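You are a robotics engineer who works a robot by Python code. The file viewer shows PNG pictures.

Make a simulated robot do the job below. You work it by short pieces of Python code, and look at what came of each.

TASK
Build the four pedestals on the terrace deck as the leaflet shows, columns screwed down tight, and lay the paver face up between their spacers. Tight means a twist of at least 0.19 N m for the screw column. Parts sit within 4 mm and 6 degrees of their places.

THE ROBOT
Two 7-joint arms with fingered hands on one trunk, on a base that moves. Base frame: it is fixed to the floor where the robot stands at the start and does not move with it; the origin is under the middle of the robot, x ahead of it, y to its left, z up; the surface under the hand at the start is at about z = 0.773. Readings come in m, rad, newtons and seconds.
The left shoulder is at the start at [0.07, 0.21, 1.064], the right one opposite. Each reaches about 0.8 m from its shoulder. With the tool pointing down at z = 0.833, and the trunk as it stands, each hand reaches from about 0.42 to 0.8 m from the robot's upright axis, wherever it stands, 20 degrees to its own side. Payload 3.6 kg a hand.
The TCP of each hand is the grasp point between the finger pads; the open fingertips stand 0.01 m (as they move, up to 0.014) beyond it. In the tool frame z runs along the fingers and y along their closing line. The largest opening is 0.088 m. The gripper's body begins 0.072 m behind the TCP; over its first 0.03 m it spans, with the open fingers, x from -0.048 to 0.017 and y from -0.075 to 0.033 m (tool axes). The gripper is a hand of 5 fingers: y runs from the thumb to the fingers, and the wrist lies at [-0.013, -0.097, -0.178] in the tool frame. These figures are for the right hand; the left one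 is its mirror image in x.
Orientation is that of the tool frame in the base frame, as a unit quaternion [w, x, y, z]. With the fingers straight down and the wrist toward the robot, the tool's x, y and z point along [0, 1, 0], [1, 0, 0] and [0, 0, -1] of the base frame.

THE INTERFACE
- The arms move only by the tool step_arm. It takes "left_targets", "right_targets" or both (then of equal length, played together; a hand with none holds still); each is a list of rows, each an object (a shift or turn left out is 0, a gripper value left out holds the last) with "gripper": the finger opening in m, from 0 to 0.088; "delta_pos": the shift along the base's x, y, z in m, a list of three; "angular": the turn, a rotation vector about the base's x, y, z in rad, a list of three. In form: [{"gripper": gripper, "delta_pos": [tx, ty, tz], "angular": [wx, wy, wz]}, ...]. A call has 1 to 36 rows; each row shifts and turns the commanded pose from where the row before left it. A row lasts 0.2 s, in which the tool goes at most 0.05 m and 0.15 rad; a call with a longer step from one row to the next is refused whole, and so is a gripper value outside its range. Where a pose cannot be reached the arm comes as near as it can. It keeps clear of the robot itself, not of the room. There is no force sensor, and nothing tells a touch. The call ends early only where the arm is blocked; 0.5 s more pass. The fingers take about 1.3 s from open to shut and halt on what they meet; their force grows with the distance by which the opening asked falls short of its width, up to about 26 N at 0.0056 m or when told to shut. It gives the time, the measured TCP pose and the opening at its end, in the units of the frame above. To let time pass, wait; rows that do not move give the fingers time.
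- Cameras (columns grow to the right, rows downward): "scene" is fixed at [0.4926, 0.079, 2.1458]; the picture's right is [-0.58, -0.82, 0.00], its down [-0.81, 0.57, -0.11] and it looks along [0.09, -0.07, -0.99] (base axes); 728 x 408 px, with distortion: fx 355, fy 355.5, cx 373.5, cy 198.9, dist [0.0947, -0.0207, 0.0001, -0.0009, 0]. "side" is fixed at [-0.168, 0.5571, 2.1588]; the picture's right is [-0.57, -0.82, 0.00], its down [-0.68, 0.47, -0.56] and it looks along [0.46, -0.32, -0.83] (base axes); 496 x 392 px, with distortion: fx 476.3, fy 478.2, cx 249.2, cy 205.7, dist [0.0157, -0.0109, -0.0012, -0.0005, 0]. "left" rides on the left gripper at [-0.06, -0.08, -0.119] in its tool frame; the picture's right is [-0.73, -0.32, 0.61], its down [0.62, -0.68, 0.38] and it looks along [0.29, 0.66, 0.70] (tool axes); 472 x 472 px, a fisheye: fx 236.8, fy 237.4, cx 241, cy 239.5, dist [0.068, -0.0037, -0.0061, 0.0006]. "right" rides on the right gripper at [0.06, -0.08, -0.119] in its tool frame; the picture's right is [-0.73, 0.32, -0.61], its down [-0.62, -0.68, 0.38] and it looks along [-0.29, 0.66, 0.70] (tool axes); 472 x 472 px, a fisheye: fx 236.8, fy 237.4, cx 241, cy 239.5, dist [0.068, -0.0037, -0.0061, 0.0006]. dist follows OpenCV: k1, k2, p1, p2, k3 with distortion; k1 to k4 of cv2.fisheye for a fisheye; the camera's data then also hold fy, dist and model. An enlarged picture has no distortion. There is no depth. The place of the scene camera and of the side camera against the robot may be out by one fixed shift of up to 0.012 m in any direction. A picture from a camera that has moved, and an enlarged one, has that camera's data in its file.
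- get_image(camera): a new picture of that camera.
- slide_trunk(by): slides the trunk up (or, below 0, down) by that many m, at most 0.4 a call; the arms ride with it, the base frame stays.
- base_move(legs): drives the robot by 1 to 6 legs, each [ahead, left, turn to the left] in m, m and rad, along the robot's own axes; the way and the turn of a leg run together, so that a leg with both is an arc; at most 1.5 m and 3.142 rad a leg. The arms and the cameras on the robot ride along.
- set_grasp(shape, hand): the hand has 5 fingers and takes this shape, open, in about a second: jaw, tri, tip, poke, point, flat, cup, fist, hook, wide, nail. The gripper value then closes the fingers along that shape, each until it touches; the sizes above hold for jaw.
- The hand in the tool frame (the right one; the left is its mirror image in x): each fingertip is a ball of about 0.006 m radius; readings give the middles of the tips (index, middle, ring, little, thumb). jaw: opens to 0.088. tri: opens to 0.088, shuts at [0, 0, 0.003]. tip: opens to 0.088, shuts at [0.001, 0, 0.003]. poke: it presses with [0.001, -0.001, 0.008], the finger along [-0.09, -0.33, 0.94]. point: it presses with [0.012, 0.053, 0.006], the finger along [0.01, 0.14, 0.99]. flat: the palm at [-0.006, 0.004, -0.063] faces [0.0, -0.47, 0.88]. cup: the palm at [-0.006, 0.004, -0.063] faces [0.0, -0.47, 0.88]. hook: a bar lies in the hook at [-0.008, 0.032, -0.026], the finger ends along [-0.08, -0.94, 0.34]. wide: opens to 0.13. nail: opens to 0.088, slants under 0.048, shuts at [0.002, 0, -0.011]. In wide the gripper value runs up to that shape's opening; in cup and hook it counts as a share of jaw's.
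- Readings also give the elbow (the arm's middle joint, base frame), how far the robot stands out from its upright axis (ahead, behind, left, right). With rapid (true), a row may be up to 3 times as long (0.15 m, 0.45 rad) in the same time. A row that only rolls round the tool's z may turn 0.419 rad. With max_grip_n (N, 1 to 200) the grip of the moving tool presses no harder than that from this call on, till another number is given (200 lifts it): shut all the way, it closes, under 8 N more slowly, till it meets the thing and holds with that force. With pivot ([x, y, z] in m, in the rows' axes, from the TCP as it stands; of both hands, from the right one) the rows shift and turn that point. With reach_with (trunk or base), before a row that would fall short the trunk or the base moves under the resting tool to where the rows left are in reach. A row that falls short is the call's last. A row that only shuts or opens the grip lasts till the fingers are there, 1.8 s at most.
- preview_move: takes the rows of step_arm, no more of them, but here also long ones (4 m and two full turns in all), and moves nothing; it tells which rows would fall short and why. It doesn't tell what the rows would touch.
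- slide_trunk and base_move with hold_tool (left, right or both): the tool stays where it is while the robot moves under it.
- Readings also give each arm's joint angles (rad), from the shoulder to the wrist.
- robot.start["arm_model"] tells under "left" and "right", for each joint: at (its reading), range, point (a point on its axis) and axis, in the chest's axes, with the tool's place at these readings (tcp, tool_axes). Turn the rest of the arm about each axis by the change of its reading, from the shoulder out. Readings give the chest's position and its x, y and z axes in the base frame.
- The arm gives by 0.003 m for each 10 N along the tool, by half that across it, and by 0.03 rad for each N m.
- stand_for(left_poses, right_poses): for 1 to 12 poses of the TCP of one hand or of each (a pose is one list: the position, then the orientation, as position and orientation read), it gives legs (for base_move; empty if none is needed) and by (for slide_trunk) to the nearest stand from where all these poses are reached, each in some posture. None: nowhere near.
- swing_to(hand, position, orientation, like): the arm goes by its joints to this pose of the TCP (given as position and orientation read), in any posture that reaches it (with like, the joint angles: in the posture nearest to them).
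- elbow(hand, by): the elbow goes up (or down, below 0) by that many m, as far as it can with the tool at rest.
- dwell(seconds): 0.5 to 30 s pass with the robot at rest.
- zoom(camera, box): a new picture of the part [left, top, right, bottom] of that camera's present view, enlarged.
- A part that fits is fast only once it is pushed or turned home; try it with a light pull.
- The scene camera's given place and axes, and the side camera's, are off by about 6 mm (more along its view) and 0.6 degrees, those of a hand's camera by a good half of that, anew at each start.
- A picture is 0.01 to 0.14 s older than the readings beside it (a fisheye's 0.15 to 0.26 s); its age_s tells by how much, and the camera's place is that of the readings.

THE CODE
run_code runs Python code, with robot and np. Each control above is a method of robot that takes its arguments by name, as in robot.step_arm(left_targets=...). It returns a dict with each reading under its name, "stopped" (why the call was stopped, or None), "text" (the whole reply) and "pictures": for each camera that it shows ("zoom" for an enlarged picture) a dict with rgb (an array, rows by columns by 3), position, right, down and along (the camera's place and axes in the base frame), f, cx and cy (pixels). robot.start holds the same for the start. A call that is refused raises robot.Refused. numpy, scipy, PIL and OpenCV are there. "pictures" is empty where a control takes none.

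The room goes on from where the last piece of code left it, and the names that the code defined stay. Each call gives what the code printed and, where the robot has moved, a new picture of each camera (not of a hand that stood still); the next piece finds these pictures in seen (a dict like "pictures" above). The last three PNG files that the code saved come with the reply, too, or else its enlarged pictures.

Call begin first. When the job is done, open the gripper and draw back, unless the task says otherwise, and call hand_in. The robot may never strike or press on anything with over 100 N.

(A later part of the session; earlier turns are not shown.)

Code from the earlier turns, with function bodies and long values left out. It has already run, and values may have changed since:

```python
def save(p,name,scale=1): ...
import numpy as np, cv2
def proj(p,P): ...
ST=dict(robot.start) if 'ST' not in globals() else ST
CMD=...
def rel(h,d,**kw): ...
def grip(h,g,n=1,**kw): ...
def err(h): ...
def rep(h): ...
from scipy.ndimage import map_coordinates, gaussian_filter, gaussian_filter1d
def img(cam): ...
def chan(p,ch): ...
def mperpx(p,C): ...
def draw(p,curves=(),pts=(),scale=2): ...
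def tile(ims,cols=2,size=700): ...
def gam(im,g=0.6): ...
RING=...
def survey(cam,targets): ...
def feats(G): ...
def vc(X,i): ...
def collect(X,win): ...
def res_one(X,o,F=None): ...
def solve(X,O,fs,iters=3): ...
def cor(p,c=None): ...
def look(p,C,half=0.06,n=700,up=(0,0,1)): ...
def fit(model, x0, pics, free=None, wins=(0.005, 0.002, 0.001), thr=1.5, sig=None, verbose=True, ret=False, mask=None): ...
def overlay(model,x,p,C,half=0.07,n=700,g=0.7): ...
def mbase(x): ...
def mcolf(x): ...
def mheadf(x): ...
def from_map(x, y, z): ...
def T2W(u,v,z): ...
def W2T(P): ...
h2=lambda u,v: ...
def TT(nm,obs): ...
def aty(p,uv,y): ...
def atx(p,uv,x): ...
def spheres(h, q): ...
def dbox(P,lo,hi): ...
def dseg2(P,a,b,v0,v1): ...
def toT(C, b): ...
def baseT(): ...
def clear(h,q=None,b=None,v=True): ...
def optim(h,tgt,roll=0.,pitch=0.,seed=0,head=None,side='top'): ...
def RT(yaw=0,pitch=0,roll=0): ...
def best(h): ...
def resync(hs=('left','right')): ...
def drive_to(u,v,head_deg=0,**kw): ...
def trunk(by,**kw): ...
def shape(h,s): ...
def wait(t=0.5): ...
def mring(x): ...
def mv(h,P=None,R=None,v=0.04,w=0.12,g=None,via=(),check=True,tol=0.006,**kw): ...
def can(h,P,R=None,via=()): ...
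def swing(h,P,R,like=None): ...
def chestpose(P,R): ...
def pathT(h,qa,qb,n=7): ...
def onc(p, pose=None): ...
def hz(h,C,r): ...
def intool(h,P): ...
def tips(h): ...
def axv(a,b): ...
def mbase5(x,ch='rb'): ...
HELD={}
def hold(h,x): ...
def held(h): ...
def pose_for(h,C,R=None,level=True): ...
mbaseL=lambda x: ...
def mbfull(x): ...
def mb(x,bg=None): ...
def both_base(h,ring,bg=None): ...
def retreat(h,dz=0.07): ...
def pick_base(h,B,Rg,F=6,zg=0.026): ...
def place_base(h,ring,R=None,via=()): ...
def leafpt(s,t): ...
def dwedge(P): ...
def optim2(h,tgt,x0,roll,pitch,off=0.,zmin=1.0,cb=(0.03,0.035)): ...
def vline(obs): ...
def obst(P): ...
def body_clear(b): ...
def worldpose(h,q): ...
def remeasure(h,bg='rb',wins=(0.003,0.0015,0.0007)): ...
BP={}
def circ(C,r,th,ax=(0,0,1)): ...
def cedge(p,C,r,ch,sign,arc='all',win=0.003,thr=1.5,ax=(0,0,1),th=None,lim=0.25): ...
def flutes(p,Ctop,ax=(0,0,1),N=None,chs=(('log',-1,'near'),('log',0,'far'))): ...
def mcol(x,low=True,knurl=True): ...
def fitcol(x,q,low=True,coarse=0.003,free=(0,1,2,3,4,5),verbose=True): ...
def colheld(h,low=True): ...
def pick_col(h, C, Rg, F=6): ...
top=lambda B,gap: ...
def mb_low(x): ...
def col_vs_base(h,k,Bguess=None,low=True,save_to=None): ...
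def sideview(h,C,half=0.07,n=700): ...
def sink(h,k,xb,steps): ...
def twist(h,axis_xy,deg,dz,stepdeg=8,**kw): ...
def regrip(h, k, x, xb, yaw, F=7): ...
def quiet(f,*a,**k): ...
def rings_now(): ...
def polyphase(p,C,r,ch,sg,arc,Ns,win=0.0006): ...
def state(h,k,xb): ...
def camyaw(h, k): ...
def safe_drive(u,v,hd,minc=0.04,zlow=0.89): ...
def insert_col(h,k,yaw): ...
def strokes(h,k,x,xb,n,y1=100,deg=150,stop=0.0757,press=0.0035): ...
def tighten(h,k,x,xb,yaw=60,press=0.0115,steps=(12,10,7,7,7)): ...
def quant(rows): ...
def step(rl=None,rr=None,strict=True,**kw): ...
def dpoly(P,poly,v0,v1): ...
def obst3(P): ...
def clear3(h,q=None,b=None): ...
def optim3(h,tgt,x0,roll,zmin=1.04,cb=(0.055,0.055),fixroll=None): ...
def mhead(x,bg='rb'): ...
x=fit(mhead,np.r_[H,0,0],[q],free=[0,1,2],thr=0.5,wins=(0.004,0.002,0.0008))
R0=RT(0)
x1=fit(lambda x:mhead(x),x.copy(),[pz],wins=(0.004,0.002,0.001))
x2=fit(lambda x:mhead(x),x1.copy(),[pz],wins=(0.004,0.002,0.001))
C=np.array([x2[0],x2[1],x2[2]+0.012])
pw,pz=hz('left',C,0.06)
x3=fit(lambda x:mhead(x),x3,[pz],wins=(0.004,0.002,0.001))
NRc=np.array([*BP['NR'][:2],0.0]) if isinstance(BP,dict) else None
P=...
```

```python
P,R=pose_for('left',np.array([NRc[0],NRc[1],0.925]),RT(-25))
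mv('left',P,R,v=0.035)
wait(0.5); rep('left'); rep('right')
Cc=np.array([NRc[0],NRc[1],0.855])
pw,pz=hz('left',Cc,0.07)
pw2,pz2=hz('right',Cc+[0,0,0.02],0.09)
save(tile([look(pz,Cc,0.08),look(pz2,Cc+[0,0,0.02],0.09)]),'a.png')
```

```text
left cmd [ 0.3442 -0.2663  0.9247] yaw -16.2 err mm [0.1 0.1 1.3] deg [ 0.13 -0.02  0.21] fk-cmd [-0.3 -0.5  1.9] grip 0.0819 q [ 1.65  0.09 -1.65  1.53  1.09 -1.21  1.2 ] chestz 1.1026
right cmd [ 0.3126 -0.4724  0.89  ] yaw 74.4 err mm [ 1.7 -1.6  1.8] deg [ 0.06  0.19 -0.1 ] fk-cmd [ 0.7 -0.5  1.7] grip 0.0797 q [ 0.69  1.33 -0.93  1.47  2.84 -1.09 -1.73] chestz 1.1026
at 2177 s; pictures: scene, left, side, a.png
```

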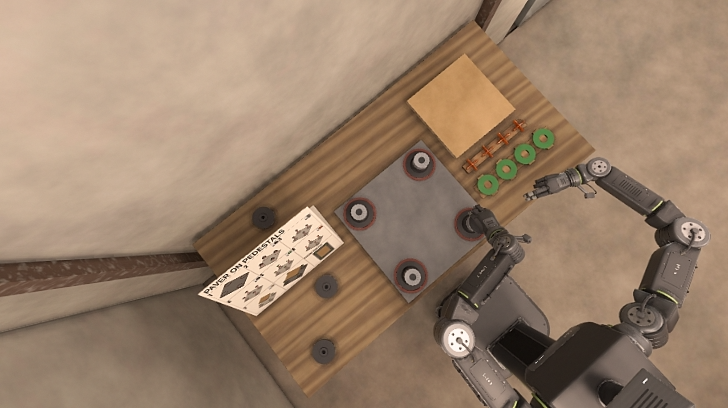

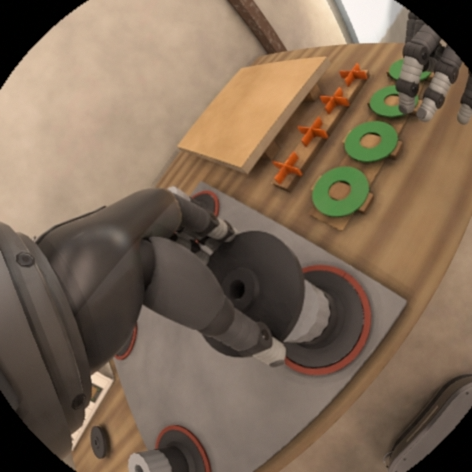

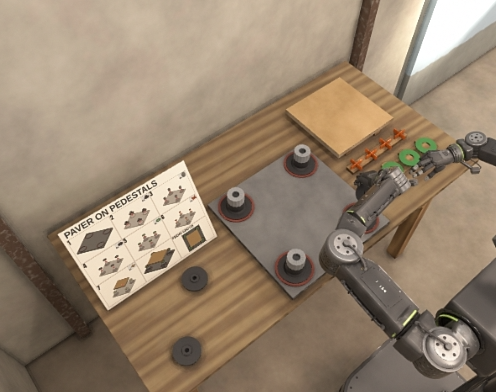

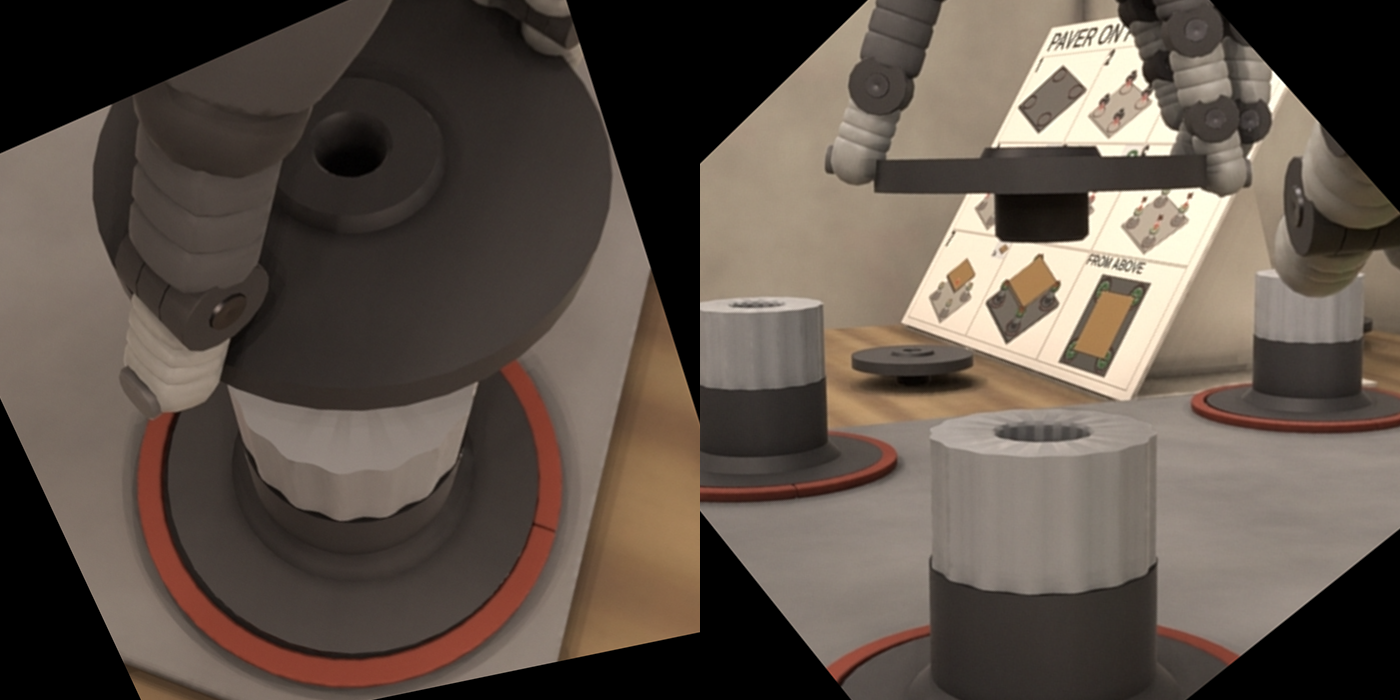

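```python
print(R.round(3)); print(CMD['left'][1].round(3)); print(RT(-25).round(3))
import dis
print(mhead(x)[0].keys() if isinstance(mhead(x)[0],dict) else [ (type(a), getattr(a,'shape',a)) for a in mhead(x)[0]])
print(len(mhead(x)))
for m in mhead(x): print([getattr(a,'shape',a) for a in m])
for m in mcol(np.array([0,0,0,0,0,0.])): print([getattr(a,'shape',a) for a in m])
for m in mb(np.array([0,0,0,0,0,0.])): print([getattr(a,'shape',a) for a in m])
print(held('left'))
```

```text
[[ 0.278  0.96  -0.031]
 [ 0.96  -0.279 -0.018]
 [-0.026 -0.025 -0.999]]
[[ 0.278  0.96  -0.031]
 [ 0.96  -0.278 -0.018]
 [-0.026 -0.025 -0.999]]
[[ 0.278  0.96   0.   ]
 [ 0.96  -0.278  0.   ]
 [ 0.     0.    -1.   ]]
[(<class 'numpy.ndarray'>, (3,)), (<class 'float'>, 0.0418), (<class 'str'>, 'rb'), (<class 'int'>, 1), (<class 'str'>, 'far'), (<class 'numpy.ndarray'>, (3,))]
5
[(3,), 0.0418, 'rb', 1, 'far', (3,)]
[(3,), 0.0418, 'log', -1, 'near', (3,)]
[(3,), 0.0418, 'rb', 1, 'near', (3,)]
[(3,), 0.0139, 'log', -1, 'all', (3,)]
[(3,), 0.0065, 'log', 1, 'all', (3,)]
[(3,), 0.0123, 'log', 1, 'all', (3,)]
[(3,), <function mcol.<locals>.<lambda> at 0x7f69c1ba3600>, 'log', -1, 'near', (3,)]
[(3,), <function mcol.<locals>.<lambda> at 0x7f69c1ba3600>, 'log', 0, 'far', (3,)]
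[(3,), <function mcol.<locals>.<lambda> at 0x7f69c1ba3600>, 'log', 0, 'near', (3,)]
[(3,), 0.0245, 'log', 0, 'near', (3,)]
[(3,), 0.0251, 'log', 1, 'all', (3,)]
[(3,), 0.0294, 'log', -1, 'near', (3,)]
[(3,), 0.0294, 'log', 1, 'near', (3,)]
[(3,), 0.0352, 'log', -1, 'near', (3,)]
[(3,), 0.0547, 'log', -1, 'near', (3,)]
[ 0.3443 -0.261   0.925   0.     -0.    ]
at 2177 s; pictures: none, as the robot has not moved
```

```python
R0=np.array([[0.,1,0],[1,0,0],[0,0,-1]])
import types
def gnames(co):
    s=set(i.argval for i in dis.get_instructions(co) if i.opname in('LOAD_GLOBAL','STORE_GLOBAL'))
    for c in co.co_consts:
        if isinstance(c,types.CodeType): s|=gnames(c)
    return s
use={}
for k_,f_ in list(globals().items()):
    if isinstance(f_,types.FunctionType) and f_.__globals__ is globals():
        for g_ in gnames(f_.__code__):
            if g_ in globals() and not isinstance(globals()[g_],(types.FunctionType,types.ModuleType,type)):
                use.setdefault(g_,[]).append(k_)
for g_ in sorted(use): print(g_,use[g_][:6])
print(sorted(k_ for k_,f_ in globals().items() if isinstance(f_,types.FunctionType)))
print(RT(-25).round(3))
```

```text
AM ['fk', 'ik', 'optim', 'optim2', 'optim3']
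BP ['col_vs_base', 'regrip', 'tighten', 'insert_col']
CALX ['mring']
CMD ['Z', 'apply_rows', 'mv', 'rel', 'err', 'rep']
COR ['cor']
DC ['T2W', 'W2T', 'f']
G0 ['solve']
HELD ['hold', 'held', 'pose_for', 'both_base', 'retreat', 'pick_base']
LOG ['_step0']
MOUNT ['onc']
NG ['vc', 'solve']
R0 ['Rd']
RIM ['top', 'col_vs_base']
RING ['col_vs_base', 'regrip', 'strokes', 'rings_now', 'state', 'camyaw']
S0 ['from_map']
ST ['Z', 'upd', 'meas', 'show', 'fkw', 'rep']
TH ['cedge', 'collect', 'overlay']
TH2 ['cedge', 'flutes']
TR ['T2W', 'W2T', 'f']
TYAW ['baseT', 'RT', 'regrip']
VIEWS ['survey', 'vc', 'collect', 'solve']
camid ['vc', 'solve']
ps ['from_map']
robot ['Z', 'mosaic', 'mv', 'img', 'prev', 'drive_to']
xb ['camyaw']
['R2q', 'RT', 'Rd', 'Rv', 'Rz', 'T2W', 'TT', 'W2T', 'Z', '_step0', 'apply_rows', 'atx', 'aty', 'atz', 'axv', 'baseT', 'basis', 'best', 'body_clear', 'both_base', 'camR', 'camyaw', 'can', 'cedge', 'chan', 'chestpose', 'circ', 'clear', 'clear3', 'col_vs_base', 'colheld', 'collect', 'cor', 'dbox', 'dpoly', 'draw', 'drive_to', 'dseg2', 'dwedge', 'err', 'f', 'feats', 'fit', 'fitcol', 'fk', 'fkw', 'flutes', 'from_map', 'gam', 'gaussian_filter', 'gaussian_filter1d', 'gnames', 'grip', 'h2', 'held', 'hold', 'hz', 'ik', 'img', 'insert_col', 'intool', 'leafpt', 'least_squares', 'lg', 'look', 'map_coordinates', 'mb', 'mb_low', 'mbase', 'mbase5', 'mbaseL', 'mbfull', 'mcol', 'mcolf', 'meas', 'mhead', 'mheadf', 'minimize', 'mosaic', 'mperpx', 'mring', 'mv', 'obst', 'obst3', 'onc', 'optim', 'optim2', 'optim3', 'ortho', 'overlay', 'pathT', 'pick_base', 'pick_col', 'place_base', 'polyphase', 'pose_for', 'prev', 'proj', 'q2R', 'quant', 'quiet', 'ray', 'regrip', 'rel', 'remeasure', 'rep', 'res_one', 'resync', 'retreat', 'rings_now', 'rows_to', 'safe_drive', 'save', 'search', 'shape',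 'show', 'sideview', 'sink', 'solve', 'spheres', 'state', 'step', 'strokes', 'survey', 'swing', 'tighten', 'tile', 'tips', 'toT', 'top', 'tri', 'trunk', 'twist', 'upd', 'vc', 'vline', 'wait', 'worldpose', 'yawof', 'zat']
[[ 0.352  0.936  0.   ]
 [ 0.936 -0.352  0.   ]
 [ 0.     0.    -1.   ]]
at 2177 s; pictures: none, as the robot has not moved
```

```python
def sil(p,C,r,z0,z1,win=0.002,ch='log',nz=15,verbose=False):
    """lateral offset & radius of a vertical cylinder from its silhouettes; returns (off,r,latdir)"""
    cam=np.array(p['position']); d=np.array(C[:2])-cam[:2]; D=np.linalg.norm(d); d/=D
    lat=np.array([d[1],-d[0],0.])   # to the right of the view
    im=chan(p,ch) if not isinstance(ch,np.ndarray) else ch
    out=[]
    for s in(-1,1):
        ts=np.linspace(-win,win,81)+s*r
        prof=[]
        for z in np.linspace(z0,z1,nz):
            Pp=np.array([C[0],C[1],z])+ts[:,None]*lat
            uv=proj(p,Pp)
            prof.append(map_coordinates(im,[uv[:,1],uv[:,0]],order=1))
        g=np.abs(gaussian_filter1d(np.array(prof),2.5,axis=1,order=1))
        gm=np.median(g,axis=0); gm[:4]=0; gm[-4:]=0
        i=np.argmax(gm); a,b,c=gm[i-1:i+2]; i2=i+0.5*(a-c)/(a-2*b+c+1e-12)
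        out.append(ts[0]+i2*(ts[1]-ts[0]))
    off=(out[0]+out[1])/2; rr=(out[1]-out[0])/2
    if verbose: print('sil off mm %.2f r %.2f'%(off*1e3,rr*1e3),'lat',lat.round(2))
    return off,rr,lat
print(type(chan(pz2,'log')))
for (r_,za,zb) in [(0.029,0.830,0.848),(0.029,0.797,0.815),(0.012,0.907,0.913),(0.0418,0.918,0.921)]:
    sil(pz2,Cc,r_,za,zb,win=0.004,verbose=True)
xh=held('left').copy()
xh=fit(lambda x:mhead(x,'log'),xh,[pz],wins=(0.002,0.001)) 
xb_=fit(lambda x:mb_low(x),np.array([*NRc[:2],0.7801,0,0]),[pz],free=(0,1,2),wins=(0.004,0.002,0.001))
xr_=fit(mring,np.array([*RING['NR'],0,0])[:3],[pz],wins=(0.004,0.002,0.001))
save(tile([overlay(lambda x:mhead(x,'log'),xh,pz,Cc,0.08),overlay(mb_low,xb_,pz,Cc,0.08)]),'a.png')
```

```text
<class 'numpy.ndarray'>
sil off mm -1.58 r 29.37 lat [ 0.93 -0.36  0.  ]
sil off mm -1.75 r 29.96 lat [ 0.93 -0.36  0.  ]
sil off mm -2.06 r 11.72 lat [ 0.93 -0.36  0.  ]
sil off mm -2.12 r 41.98 lat [ 0.93 -0.36  0.  ]
fit [ 0.3446 -0.2611  0.924  -0.0006  0.0023] n 165 inl 155 med mm 0.08
fit [ 0.344  -0.262   0.7786  0.      0.    ] n 91 inl 76 med mm 0.12
fit [ 0.3433 -0.2613  0.7791] n 91 inl 89 med mm 0.08
at 2177 s; pictures: a.png
```

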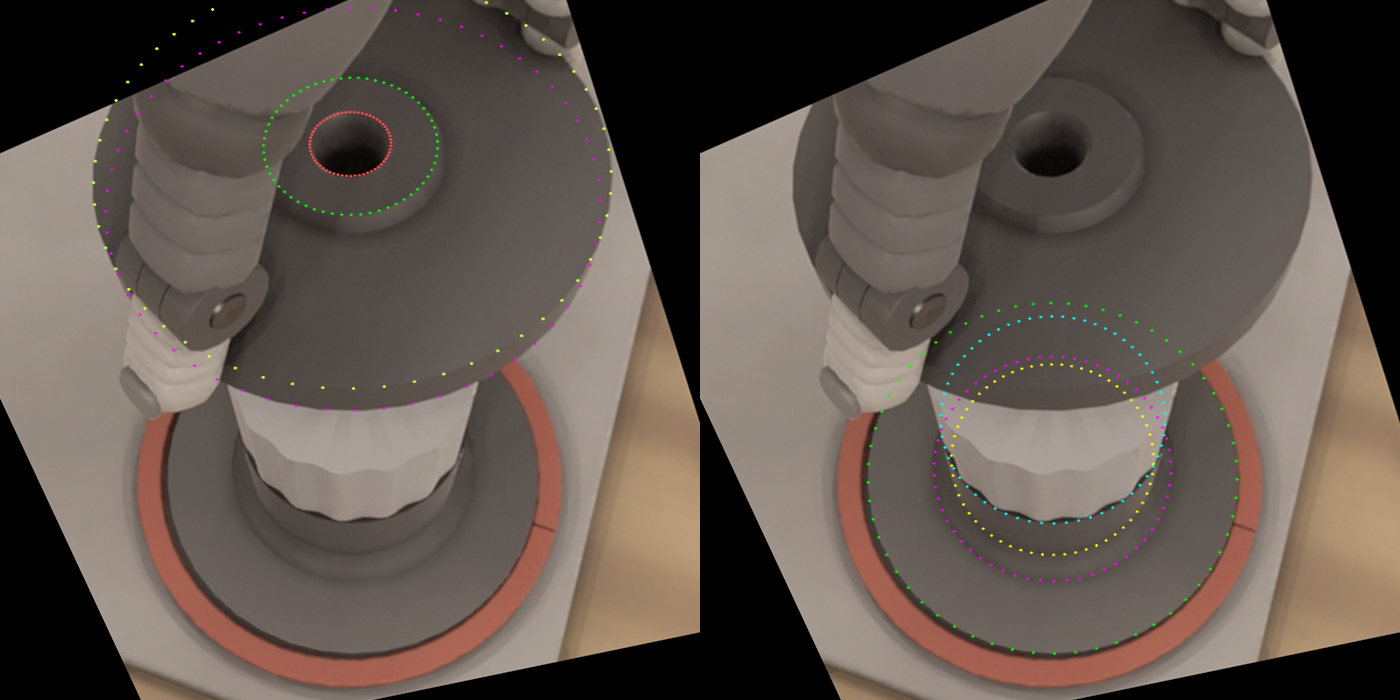

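```python
def head_meas(h,name,viewer=None,show=True):
    C_=np.array([*BP[name][:2],0.85])
    pw,pz=hz(h,C_,0.075)
    xh=fit(lambda x:mhead(x,'log'),held(h).copy(),[pz],wins=(0.002,0.001,0.0006))
    xb_=fit(mb_low,np.array([*BP[name][:2],0.7795,0,0]),[pz],free=(0,1,2),wins=(0.004,0.002,0.001))
    ims=[overlay(lambda x:mhead(x,'log'),xh,pz,C_,0.08)]
    d=xh[:3]-xb_[:3]
    print('head-base mm',(d*1e3).round(2),'gap mm %.1f'%((d[2]-0.0749-0.020)*1e3),'tilt deg',np.degrees(xh[3:5]*10).round(2))
    res=dict(xh=xh,xb=xb_,d=d,pz=pz)
    if viewer:
        pw2,pz2=hz(viewer,C_,0.06)
        o1,r1,lat=sil(pz2,C_,0.029,0.830,0.848,win=0.004)
        zt=xh[2]
        o2,r2,_=sil(pz2,C_,0.0418,zt-0.006,zt-0.002,win=0.005)
        o3,r3,_=sil(pz2,C_,0.0117,zt-0.017,zt-0.012,win=0.005)
        print('side: disc-col %.2f stem-col %.2f (r %.1f %.1f %.1f) lat'%((o2-o1)*1e3,(o3-o1)*1e3,r1*1e3,r2*1e3,r3*1e3),lat.round(2),' own cam gives %.2f'%(d@lat*1e3))
        ims.append(look(pz2,C_,0.06)); res.update(lat=lat,side=o3-o1,pz2=pz2)
    if show: save(tile(ims),'a.png')
    return res
rel('left',[-0.0002,-0.0008,-0.047],v=0.012)
wait(0.5)
r_=head_meas('left','NR','right')
```

```text
fit [ 0.3444 -0.2618  0.877  -0.0006  0.0024] n 150 inl 149 med mm 0.06
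fit [ 0.3438 -0.2613  0.7797  0.      0.    ] n 112 inl 97 med mm 0.08
head-base mm [ 0.59 -0.52 97.35] gap mm 2.5 tilt deg [-0.33  1.38]
side: disc-col 0.57 stem-col 1.27 (r 29.5 41.9 11.2) lat [ 0.93 -0.36  0.  ]  own cam gives 0.74
at 2179 s; pictures: scene, left, side, a.png
```

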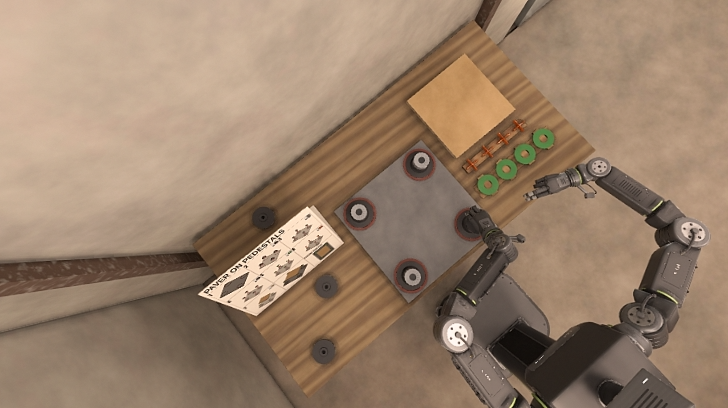

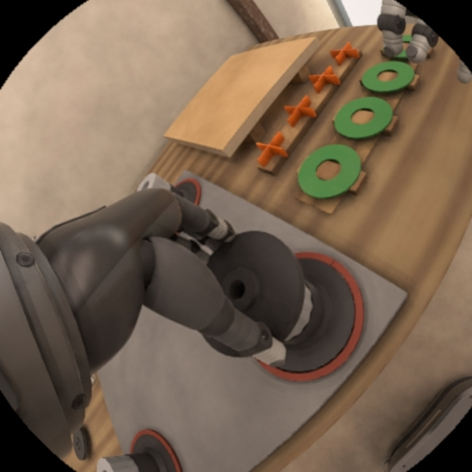

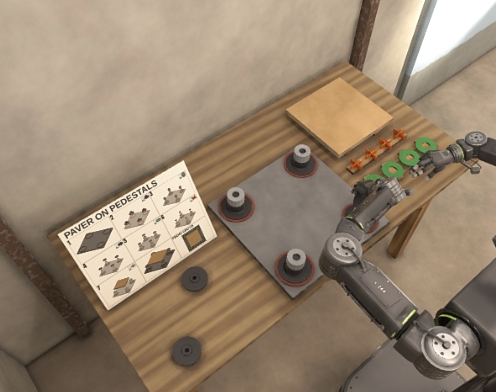

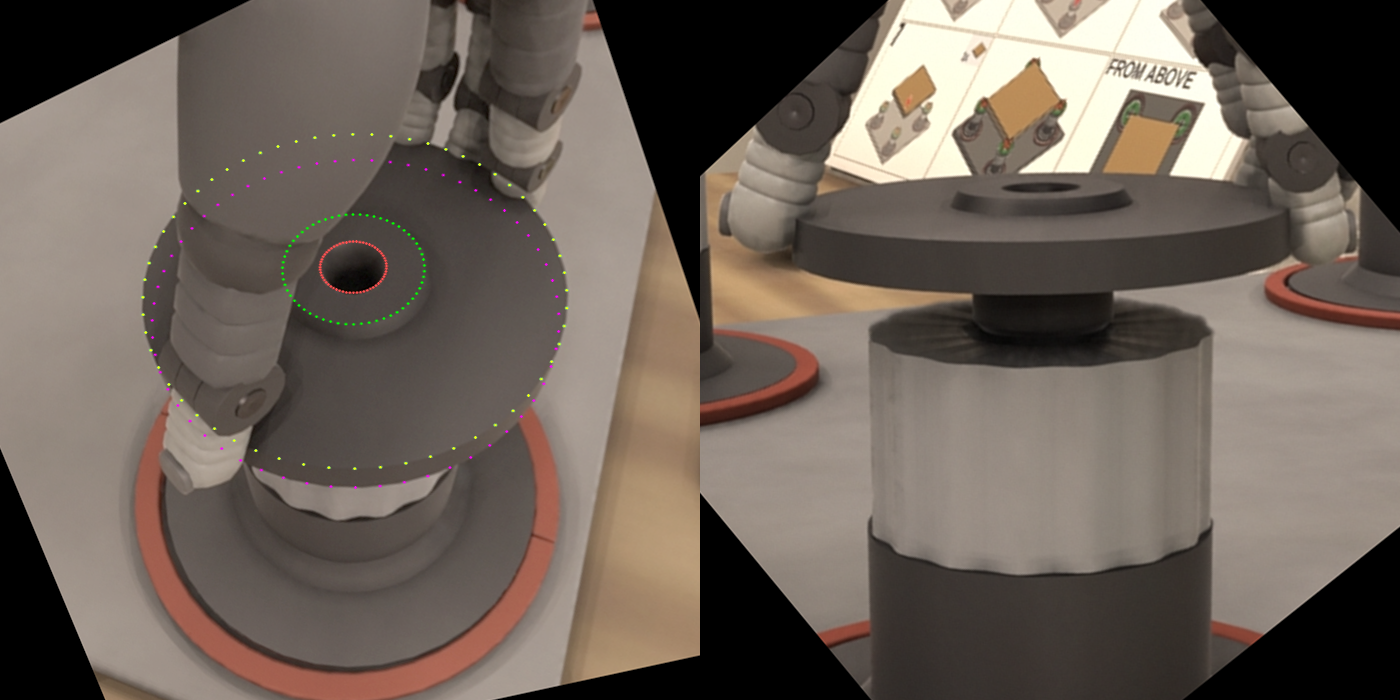

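```python
hold('left',r_['xh'])
tgt=np.array([r_['xb'][0],r_['xb'][1],r_['xh'][2]])
P,R=pose_for('left',tgt,CMD['left'][1])
print(P-CMD['left'][0], np.degrees(np.arccos(np.clip((np.trace(R@CMD['left'][1].T)-1)/2,-1,1))))
mv('left',P,R,v=0.005)
rel('left',[0,0,-0.008],v=0.003)
wait(0.5); rep('left')
r_=head_meas('left','NR','right')
```

```text
[-0.0006  0.0005 -0.0001] 1.4135534635594573
left cmd [ 0.3434 -0.2666  0.8696] yaw -16.1 err mm [ 0.3 -1.7  4.4] deg [ 0.18 -0.16  0.18] fk-cmd [ 0.3 -1.5  4.8] grip 0.0798 q [ 1.58  0.07 -1.72  1.5   1.01 -1.16  1.24] chestz 1.1017
fit [ 0.3447 -0.2609  0.868  -0.001  -0.0065] n 123 inl 120 med mm 0.11
fit [ 0.3442 -0.2614  0.7745  0.      0.    ] n 111 inl 101 med mm 0.10
head-base mm [ 0.55  0.47 93.44] gap mm -1.5 tilt deg [-0.6  -3.71]
side: disc-col -0.77 stem-col -0.94 (r 29.4 42.5 12.8) lat [ 0.93 -0.36  0.  ]  own cam gives 0.34
at 2181 s; pictures: scene, left, side, a.png
```

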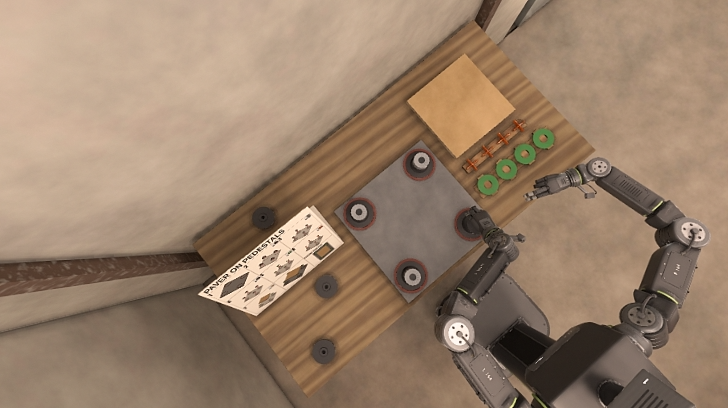

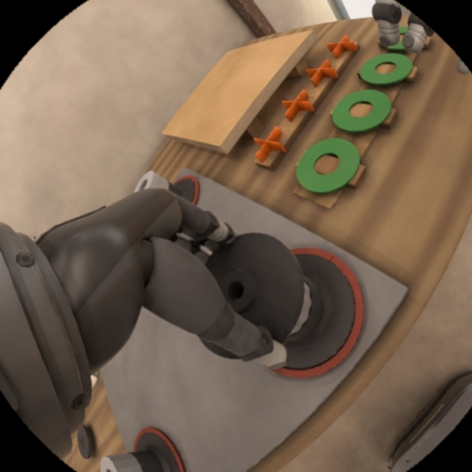

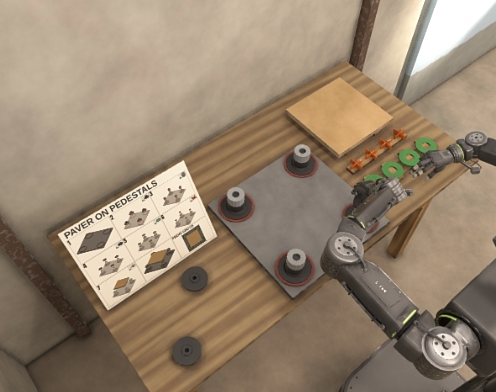

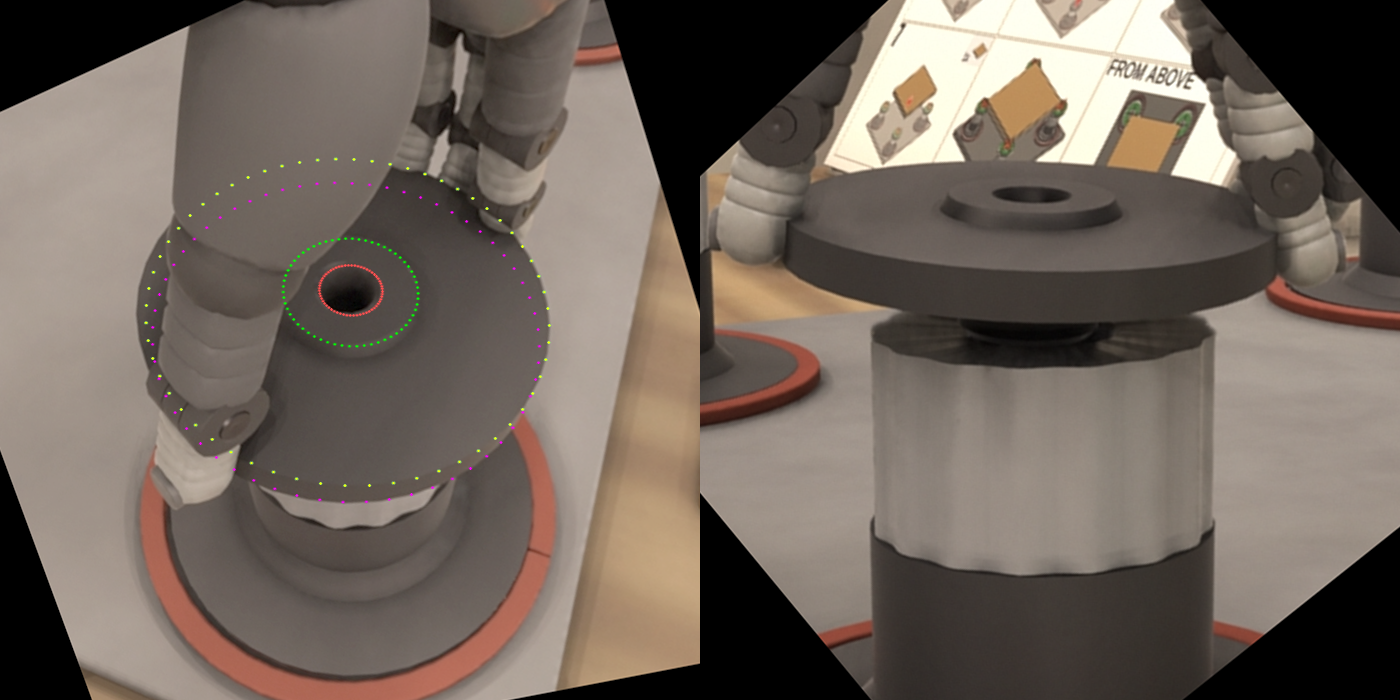

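```python
rel('left',[0,0,0.011],v=0.004)
wait(0.5); rep('left'); print(ST['left_fingertips'])
hold('left',r_['xh']+np.array([0,0,0.011,0,0]))
C_=np.array([*BP['NR'][:2],0.87])
pw,pz=hz('left',C_,0.07)
xh=fit(lambda x:mhead(x,'log'),held('left').copy(),[pz],wins=(0.004,0.003,0.002,0.001,0.0006))
hold('left',xh)
r_=head_meas('left','NR','right')
```

```text
left cmd [ 0.3434 -0.2666  0.8806] yaw -16.1 err mm [ 0.7 -0.5 -0.4] deg [ 0.18 -0.16  0.18] fk-cmd [ 0.7  0.6 -0.9] grip 0.0784 q [ 1.58  0.07 -1.71  1.5   1.02 -1.17  1.23] chestz 1.1012
[[-0.0045, 0.0432, 0.0035], [0.0102, 0.0425, 0.0029], [0.0232, 0.0397, 0.0008], [0.0359, 0.0397, -0.0112], [0.0005, -0.0462, 0.0017]]
fit [ 0.3432 -0.2604  0.8809  0.0007 -0.0062] n 137 inl 134 med mm 0.06
fit [ 0.3432 -0.2604  0.8809  0.0006 -0.0063] n 138 inl 137 med mm 0.06
fit [ 0.3434 -0.2623  0.7793  0.      0.    ] n 107 inl 93 med mm 0.09
head-base mm [ -0.21   1.88 101.56] gap mm 6.7 tilt deg [ 0.33 -3.58]
side: disc-col -1.55 stem-col 0.78 (r 29.4 41.6 15.3) lat [ 0.93 -0.36  0.  ]  own cam gives -0.87
at 2183 s; pictures: scene, left, side, a.png
```

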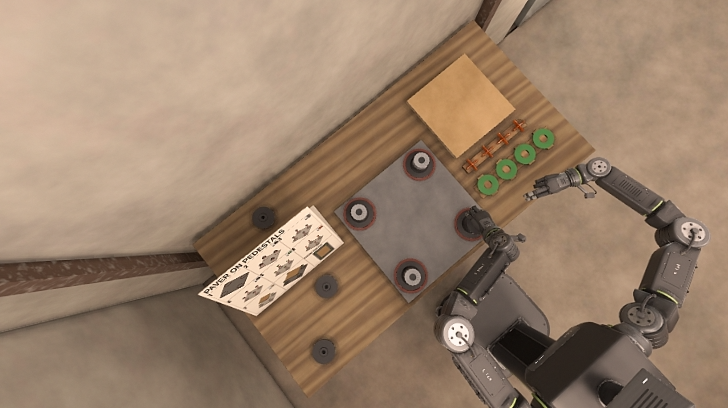

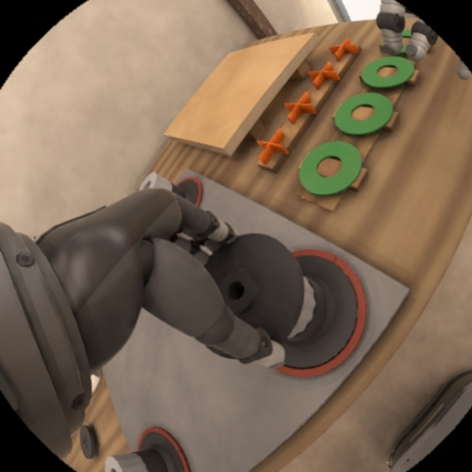

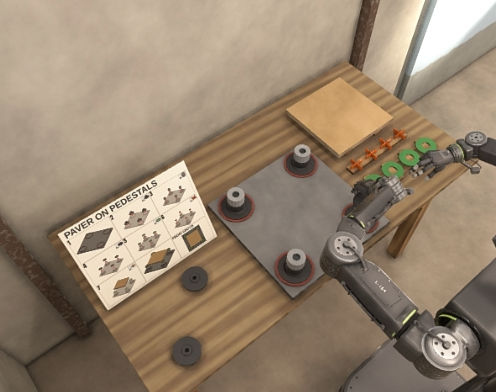

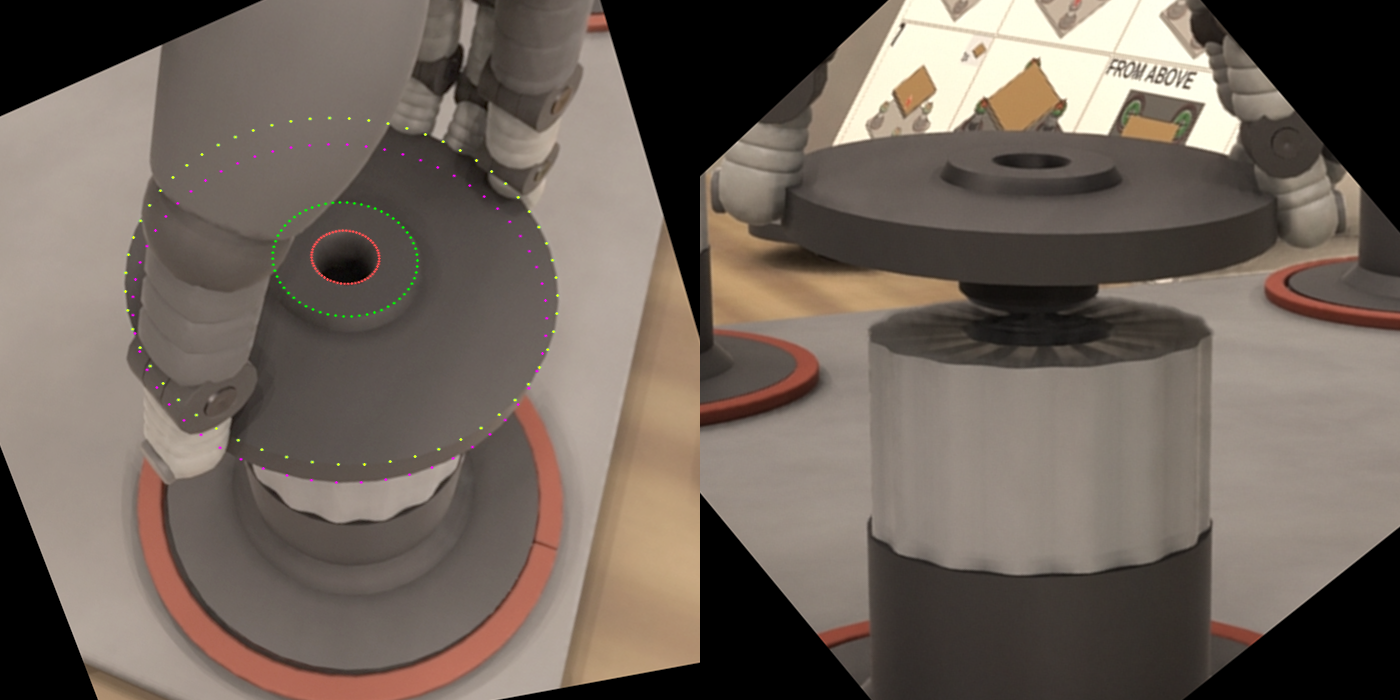

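```python
hold('left',r_['xh'])
tgt=np.array([r_['xb'][0],r_['xb'][1],r_['xh'][2]-0.003])
P,R=pose_for('left',tgt,CMD['left'][1])
mv('left',P,R,v=0.004,w=0.03)
wait(0.5); rep('left')
r_=head_meas('left','NR','right')
save(tile([gam(look(r_['pz2'],np.array([*BP['NR'][:2],0.858]),0.035),0.5), gam(look(r_['pz'],np.array([*BP['NR'][:2],0.84]),0.05),0.6)]),'b.png')
```

```text
left cmd [ 0.3436 -0.2685  0.878 ] yaw -16.2 err mm [ 1.  -1.8  1.3] deg [0.   0.07 0.09] fk-cmd [-0.  -1.1 -0.3] grip 0.0808 q [ 1.56  0.1  -1.7   1.53  0.99 -1.13  1.26] chestz 1.1012
fit [ 0.3434 -0.2625  0.8774 -0.0004 -0.0005] n 133 inl 132 med mm 0.05
fit [ 0.3439 -0.2612  0.7789  0.      0.    ] n 102 inl 92 med mm 0.07
head-base mm [-0.58 -1.26 98.57] gap mm 3.7 tilt deg [-0.25 -0.29]
side: disc-col -0.38 stem-col 1.22 (r 29.4 42.1 13.9) lat [ 0.93 -0.36  0.  ]  own cam gives -0.09
at 2184 s; pictures: scene, left, side, a.png, b.png
```

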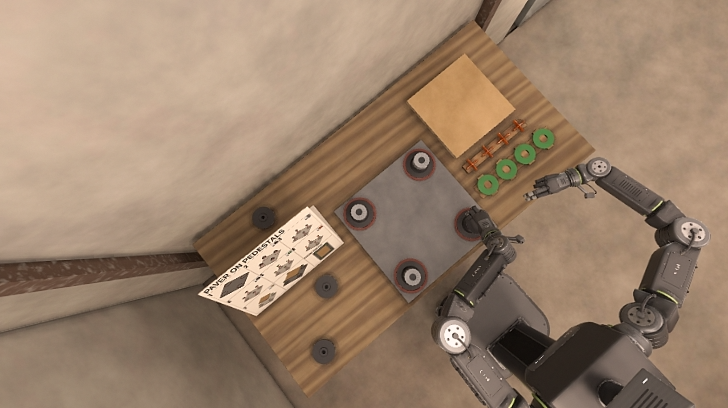

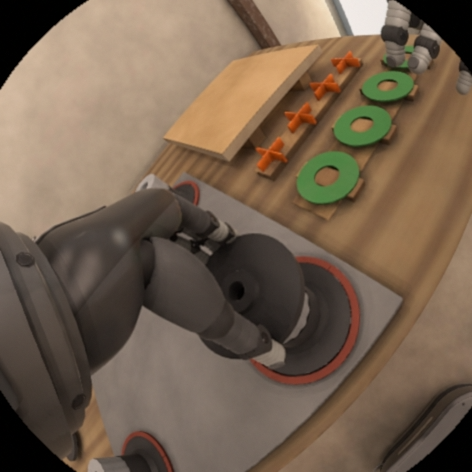

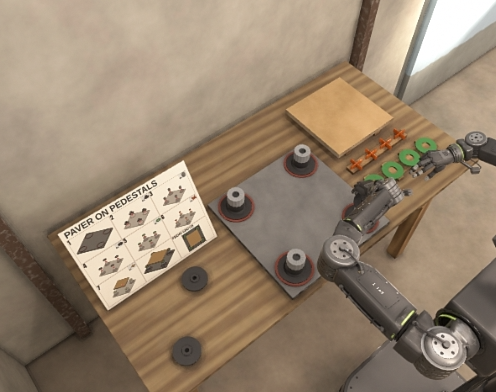

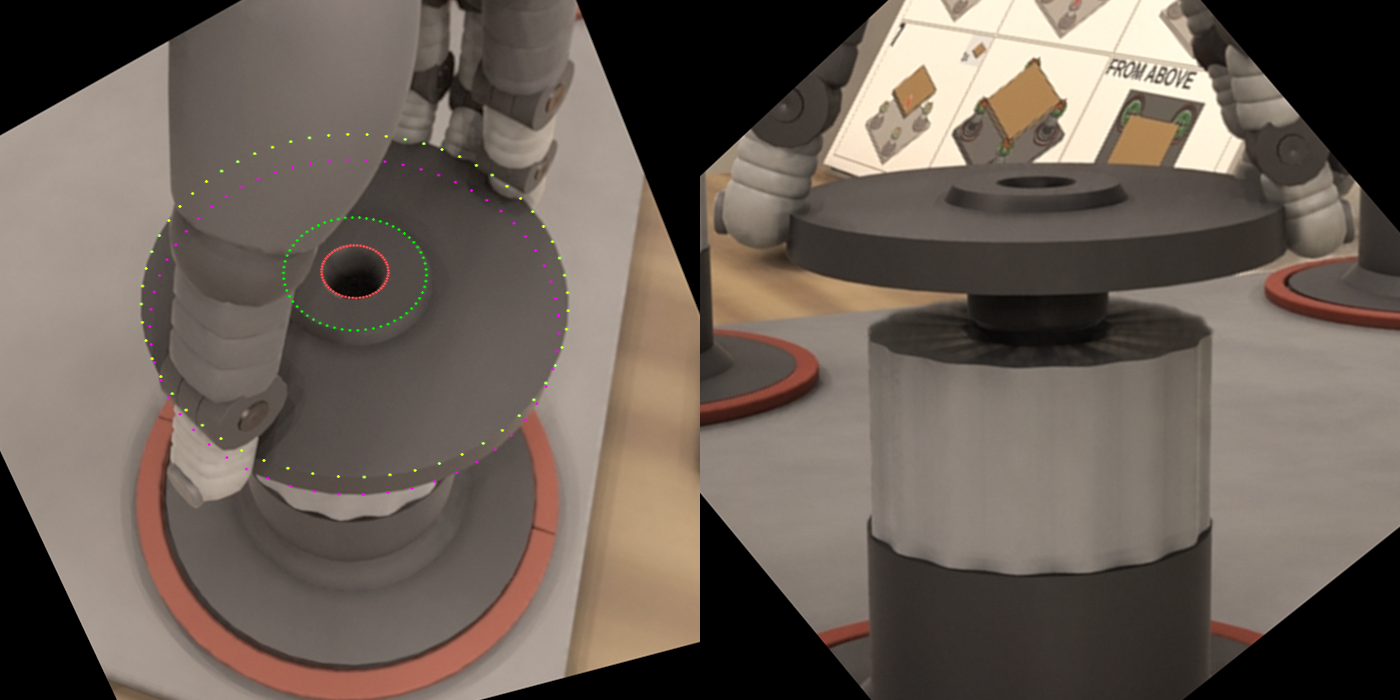

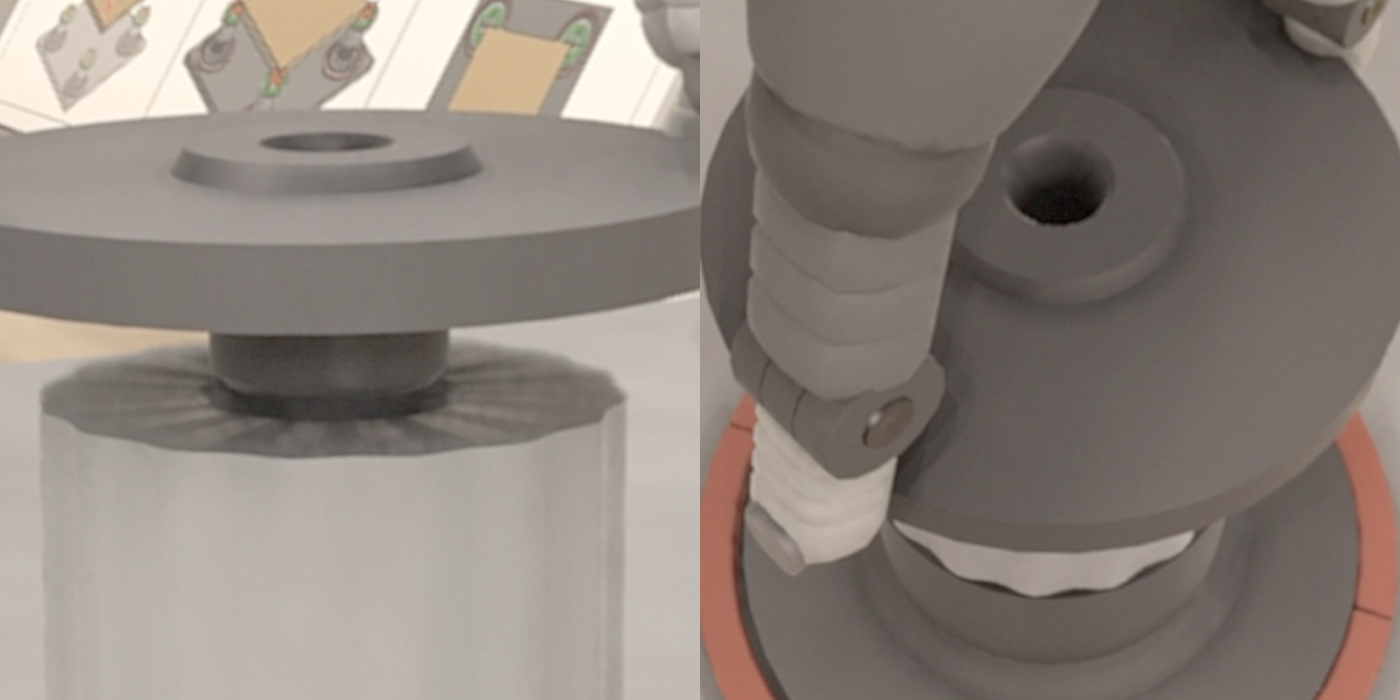

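```python
def comb(r_,h):
    d=r_['d'][:2].copy()
    if 'lat' in r_:
        lat=r_['lat'][:2]; s=r_['sided']
        cam=np.array(r_['pz']['position'])[:2]; vd=r_['xh'][:2]-cam; vd/=np.linalg.norm(vd); l2=np.array([vd[1],-vd[0]])
        A=np.array([lat/0.15,l2/0.3,vd/0.5]); b=np.array([s/0.15,d@l2/0.3,d@vd/0.5])
        d=np.linalg.lstsq(A,b,rcond=None)[0]
    return d-0.02*r_['xh'][3:5]*10
def head_meas(h,name,viewer=None,show=True):
    C_=np.array([*BP[name][:2],0.85])
    pw,pz=hz(h,C_,0.075)
    xh=fit(lambda x:mhead(x,'log'),held(h).copy(),[pz],wins=(0.003,0.002,0.001,0.0006),verbose=False)
    xb_=fit(mb_low,np.array([*BP[name][:2],0.7795,0,0]),[pz],free=(0,1,2),wins=(0.005,0.003,0.002,0.001),verbose=False)
    ims=[overlay(lambda x:mhead(x,'log'),xh,pz,C_,0.08)]
    d=xh[:3]-xb_[:3]
    print('base',xb_[:3].round(4),'head-base mm',(d*1e3).round(2),'gap mm %.1f'%((d[2]-0.0749-0.020)*1e3),'tilt deg',np.degrees(xh[3:5]*10).round(2))
    res=dict(xh=xh,xb=xb_,d=d,pz=pz,gap=d[2]-0.0749-0.020)
    if viewer:
        pw2,pz2=hz(viewer,C_,0.06)
        o1,r1,lat=sil(pz2,C_,0.029,0.830,0.848,win=0.004)
        zt=xh[2]+0.7795-xb_[2]
        o2,r2,_=sil(pz2,C_,0.0418,zt-0.006,zt-0.002,win=0.005)
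        print('  side: disc-col %.2f (r %.1f %.1f)'%((o2-o1)*1e3,r1*1e3,r2*1e3),' own cam gives %.2f'%(d@lat*1e3))
        ims.append(look(pz2,C_,0.06)); res.update(lat=lat,sided=o2-o1,pz2=pz2)
    res['off']=comb(res,h); print('  stem offset mm',(res['off']*1e3).round(2))
    if show: save(tile(ims),'a.png')
    return res
hold('left',r_['xh'])
rel('left',[0.0006,0.0009,-0.001],v=0.002); wait(0.5)
for i in range(3):
    r_=head_meas('left','NR','right'); print(err('left'))
    if np.linalg.norm(r_['off'])<0.00035 and r_['gap']<0.0018: break
    rel('left',[*(-0.8*r_['off']),-(r_['gap']-0.001)*0.8],v=0.002); wait(0.5)
```

```text
base [ 0.3431 -0.2614  0.7787] head-base mm [ 0.71 -0.57 97.42] gap mm 2.5 tilt deg [-0.35  0.09]
  side: disc-col 0.93 (r 29.4 41.9)  own cam gives 0.87
  stem offset mm [ 0.9 -0.6]
(array([ 1.9644, -1.1841,  1.0889]), array([0.0029, 0.0673, 0.0883]))
base [ 0.3439 -0.2617  0.7782] head-base mm [-0.66  0.44 96.59] gap mm 1.7 tilt deg [-0.68 -0.01]
  side: disc-col -0.85 (r 29.4 41.8)  own cam gives -0.77
  stem offset mm [-0.5   0.44]
(array([ 0.3644, -0.5841,  1.6889]), array([0.1632, 0.0445, 0.0864]))
base [ 0.3439 -0.2618  0.7782] head-base mm [-0.35  0.19 96.03] gap mm 1.1 tilt deg [-0.47 -0.02]
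  side: disc-col -0.40 (r 29.4 41.8)  own cam gives -0.39
  stem offset mm [-0.19  0.19]
(array([ 0.2644, -0.6841,  0.0889]), array([0.0029, 0.0673, 0.0883]))
at 2188 s; pictures: scene, side, a.png
```

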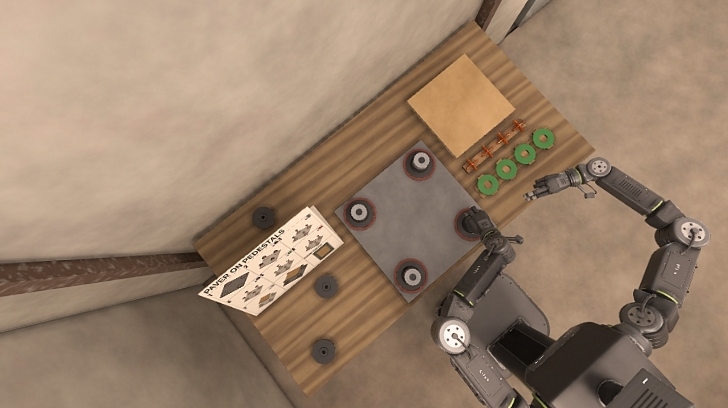

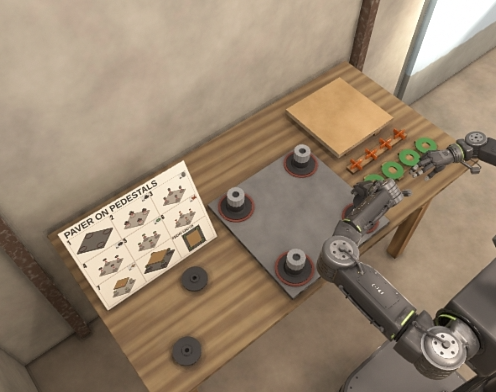

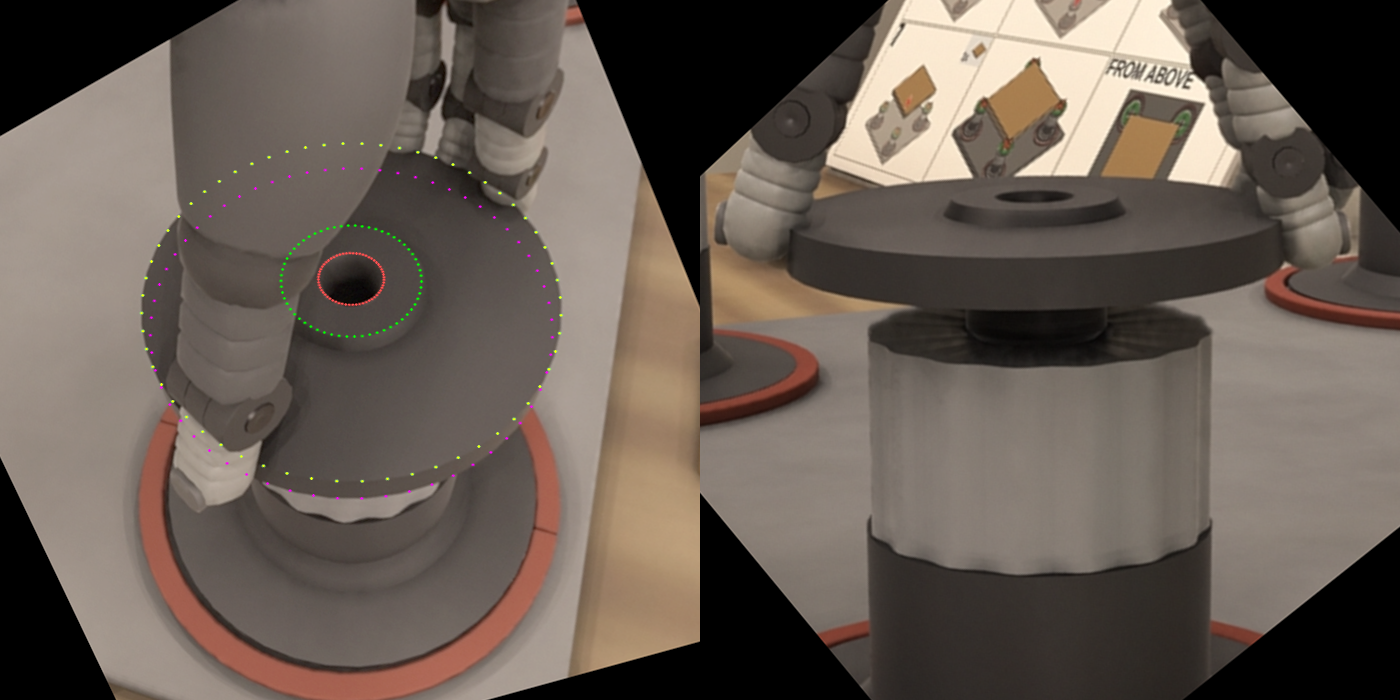

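```python
rel('left',[0.0001,-0.0001,-0.0025],v=0.0015); wait(0.5)
r_=head_meas('left','NR','right'); print(err('left'))
if r_['gap']<-0.0009:
    rel('left',[*(-0.5*r_['off']),-0.002],v=0.0015); wait(0.5)
    r_=head_meas('left','NR','right'); print(err('left'))
```

```text
base [ 0.3443 -0.2617  0.7786] head-base mm [-0.45  0.4  93.21] gap mm -1.7 tilt deg [-0.62  0.04]
  side: disc-col -0.64 (r 29.4 41.7)  own cam gives -0.56
  stem offset mm [-0.31  0.38]
(array([0.2644, 0.1159, 1.3889]), array([0.0257, 0.2276, 0.0833]))
base [ 0.3443 -0.2616  0.7786] head-base mm [-0.33 -0.61 91.18] gap mm -3.7 tilt deg [-0.69  0.28]
  side: disc-col 0.95 (r 29.4 43.0)  own cam gives -0.09
  stem offset mm [ 0.93 -0.65]
(array([ 1.4644, -1.3841,  0.9889]), array([0.1632, 0.0445, 0.0864]))
at 2190 s; pictures: scene, left, side, a.png
```

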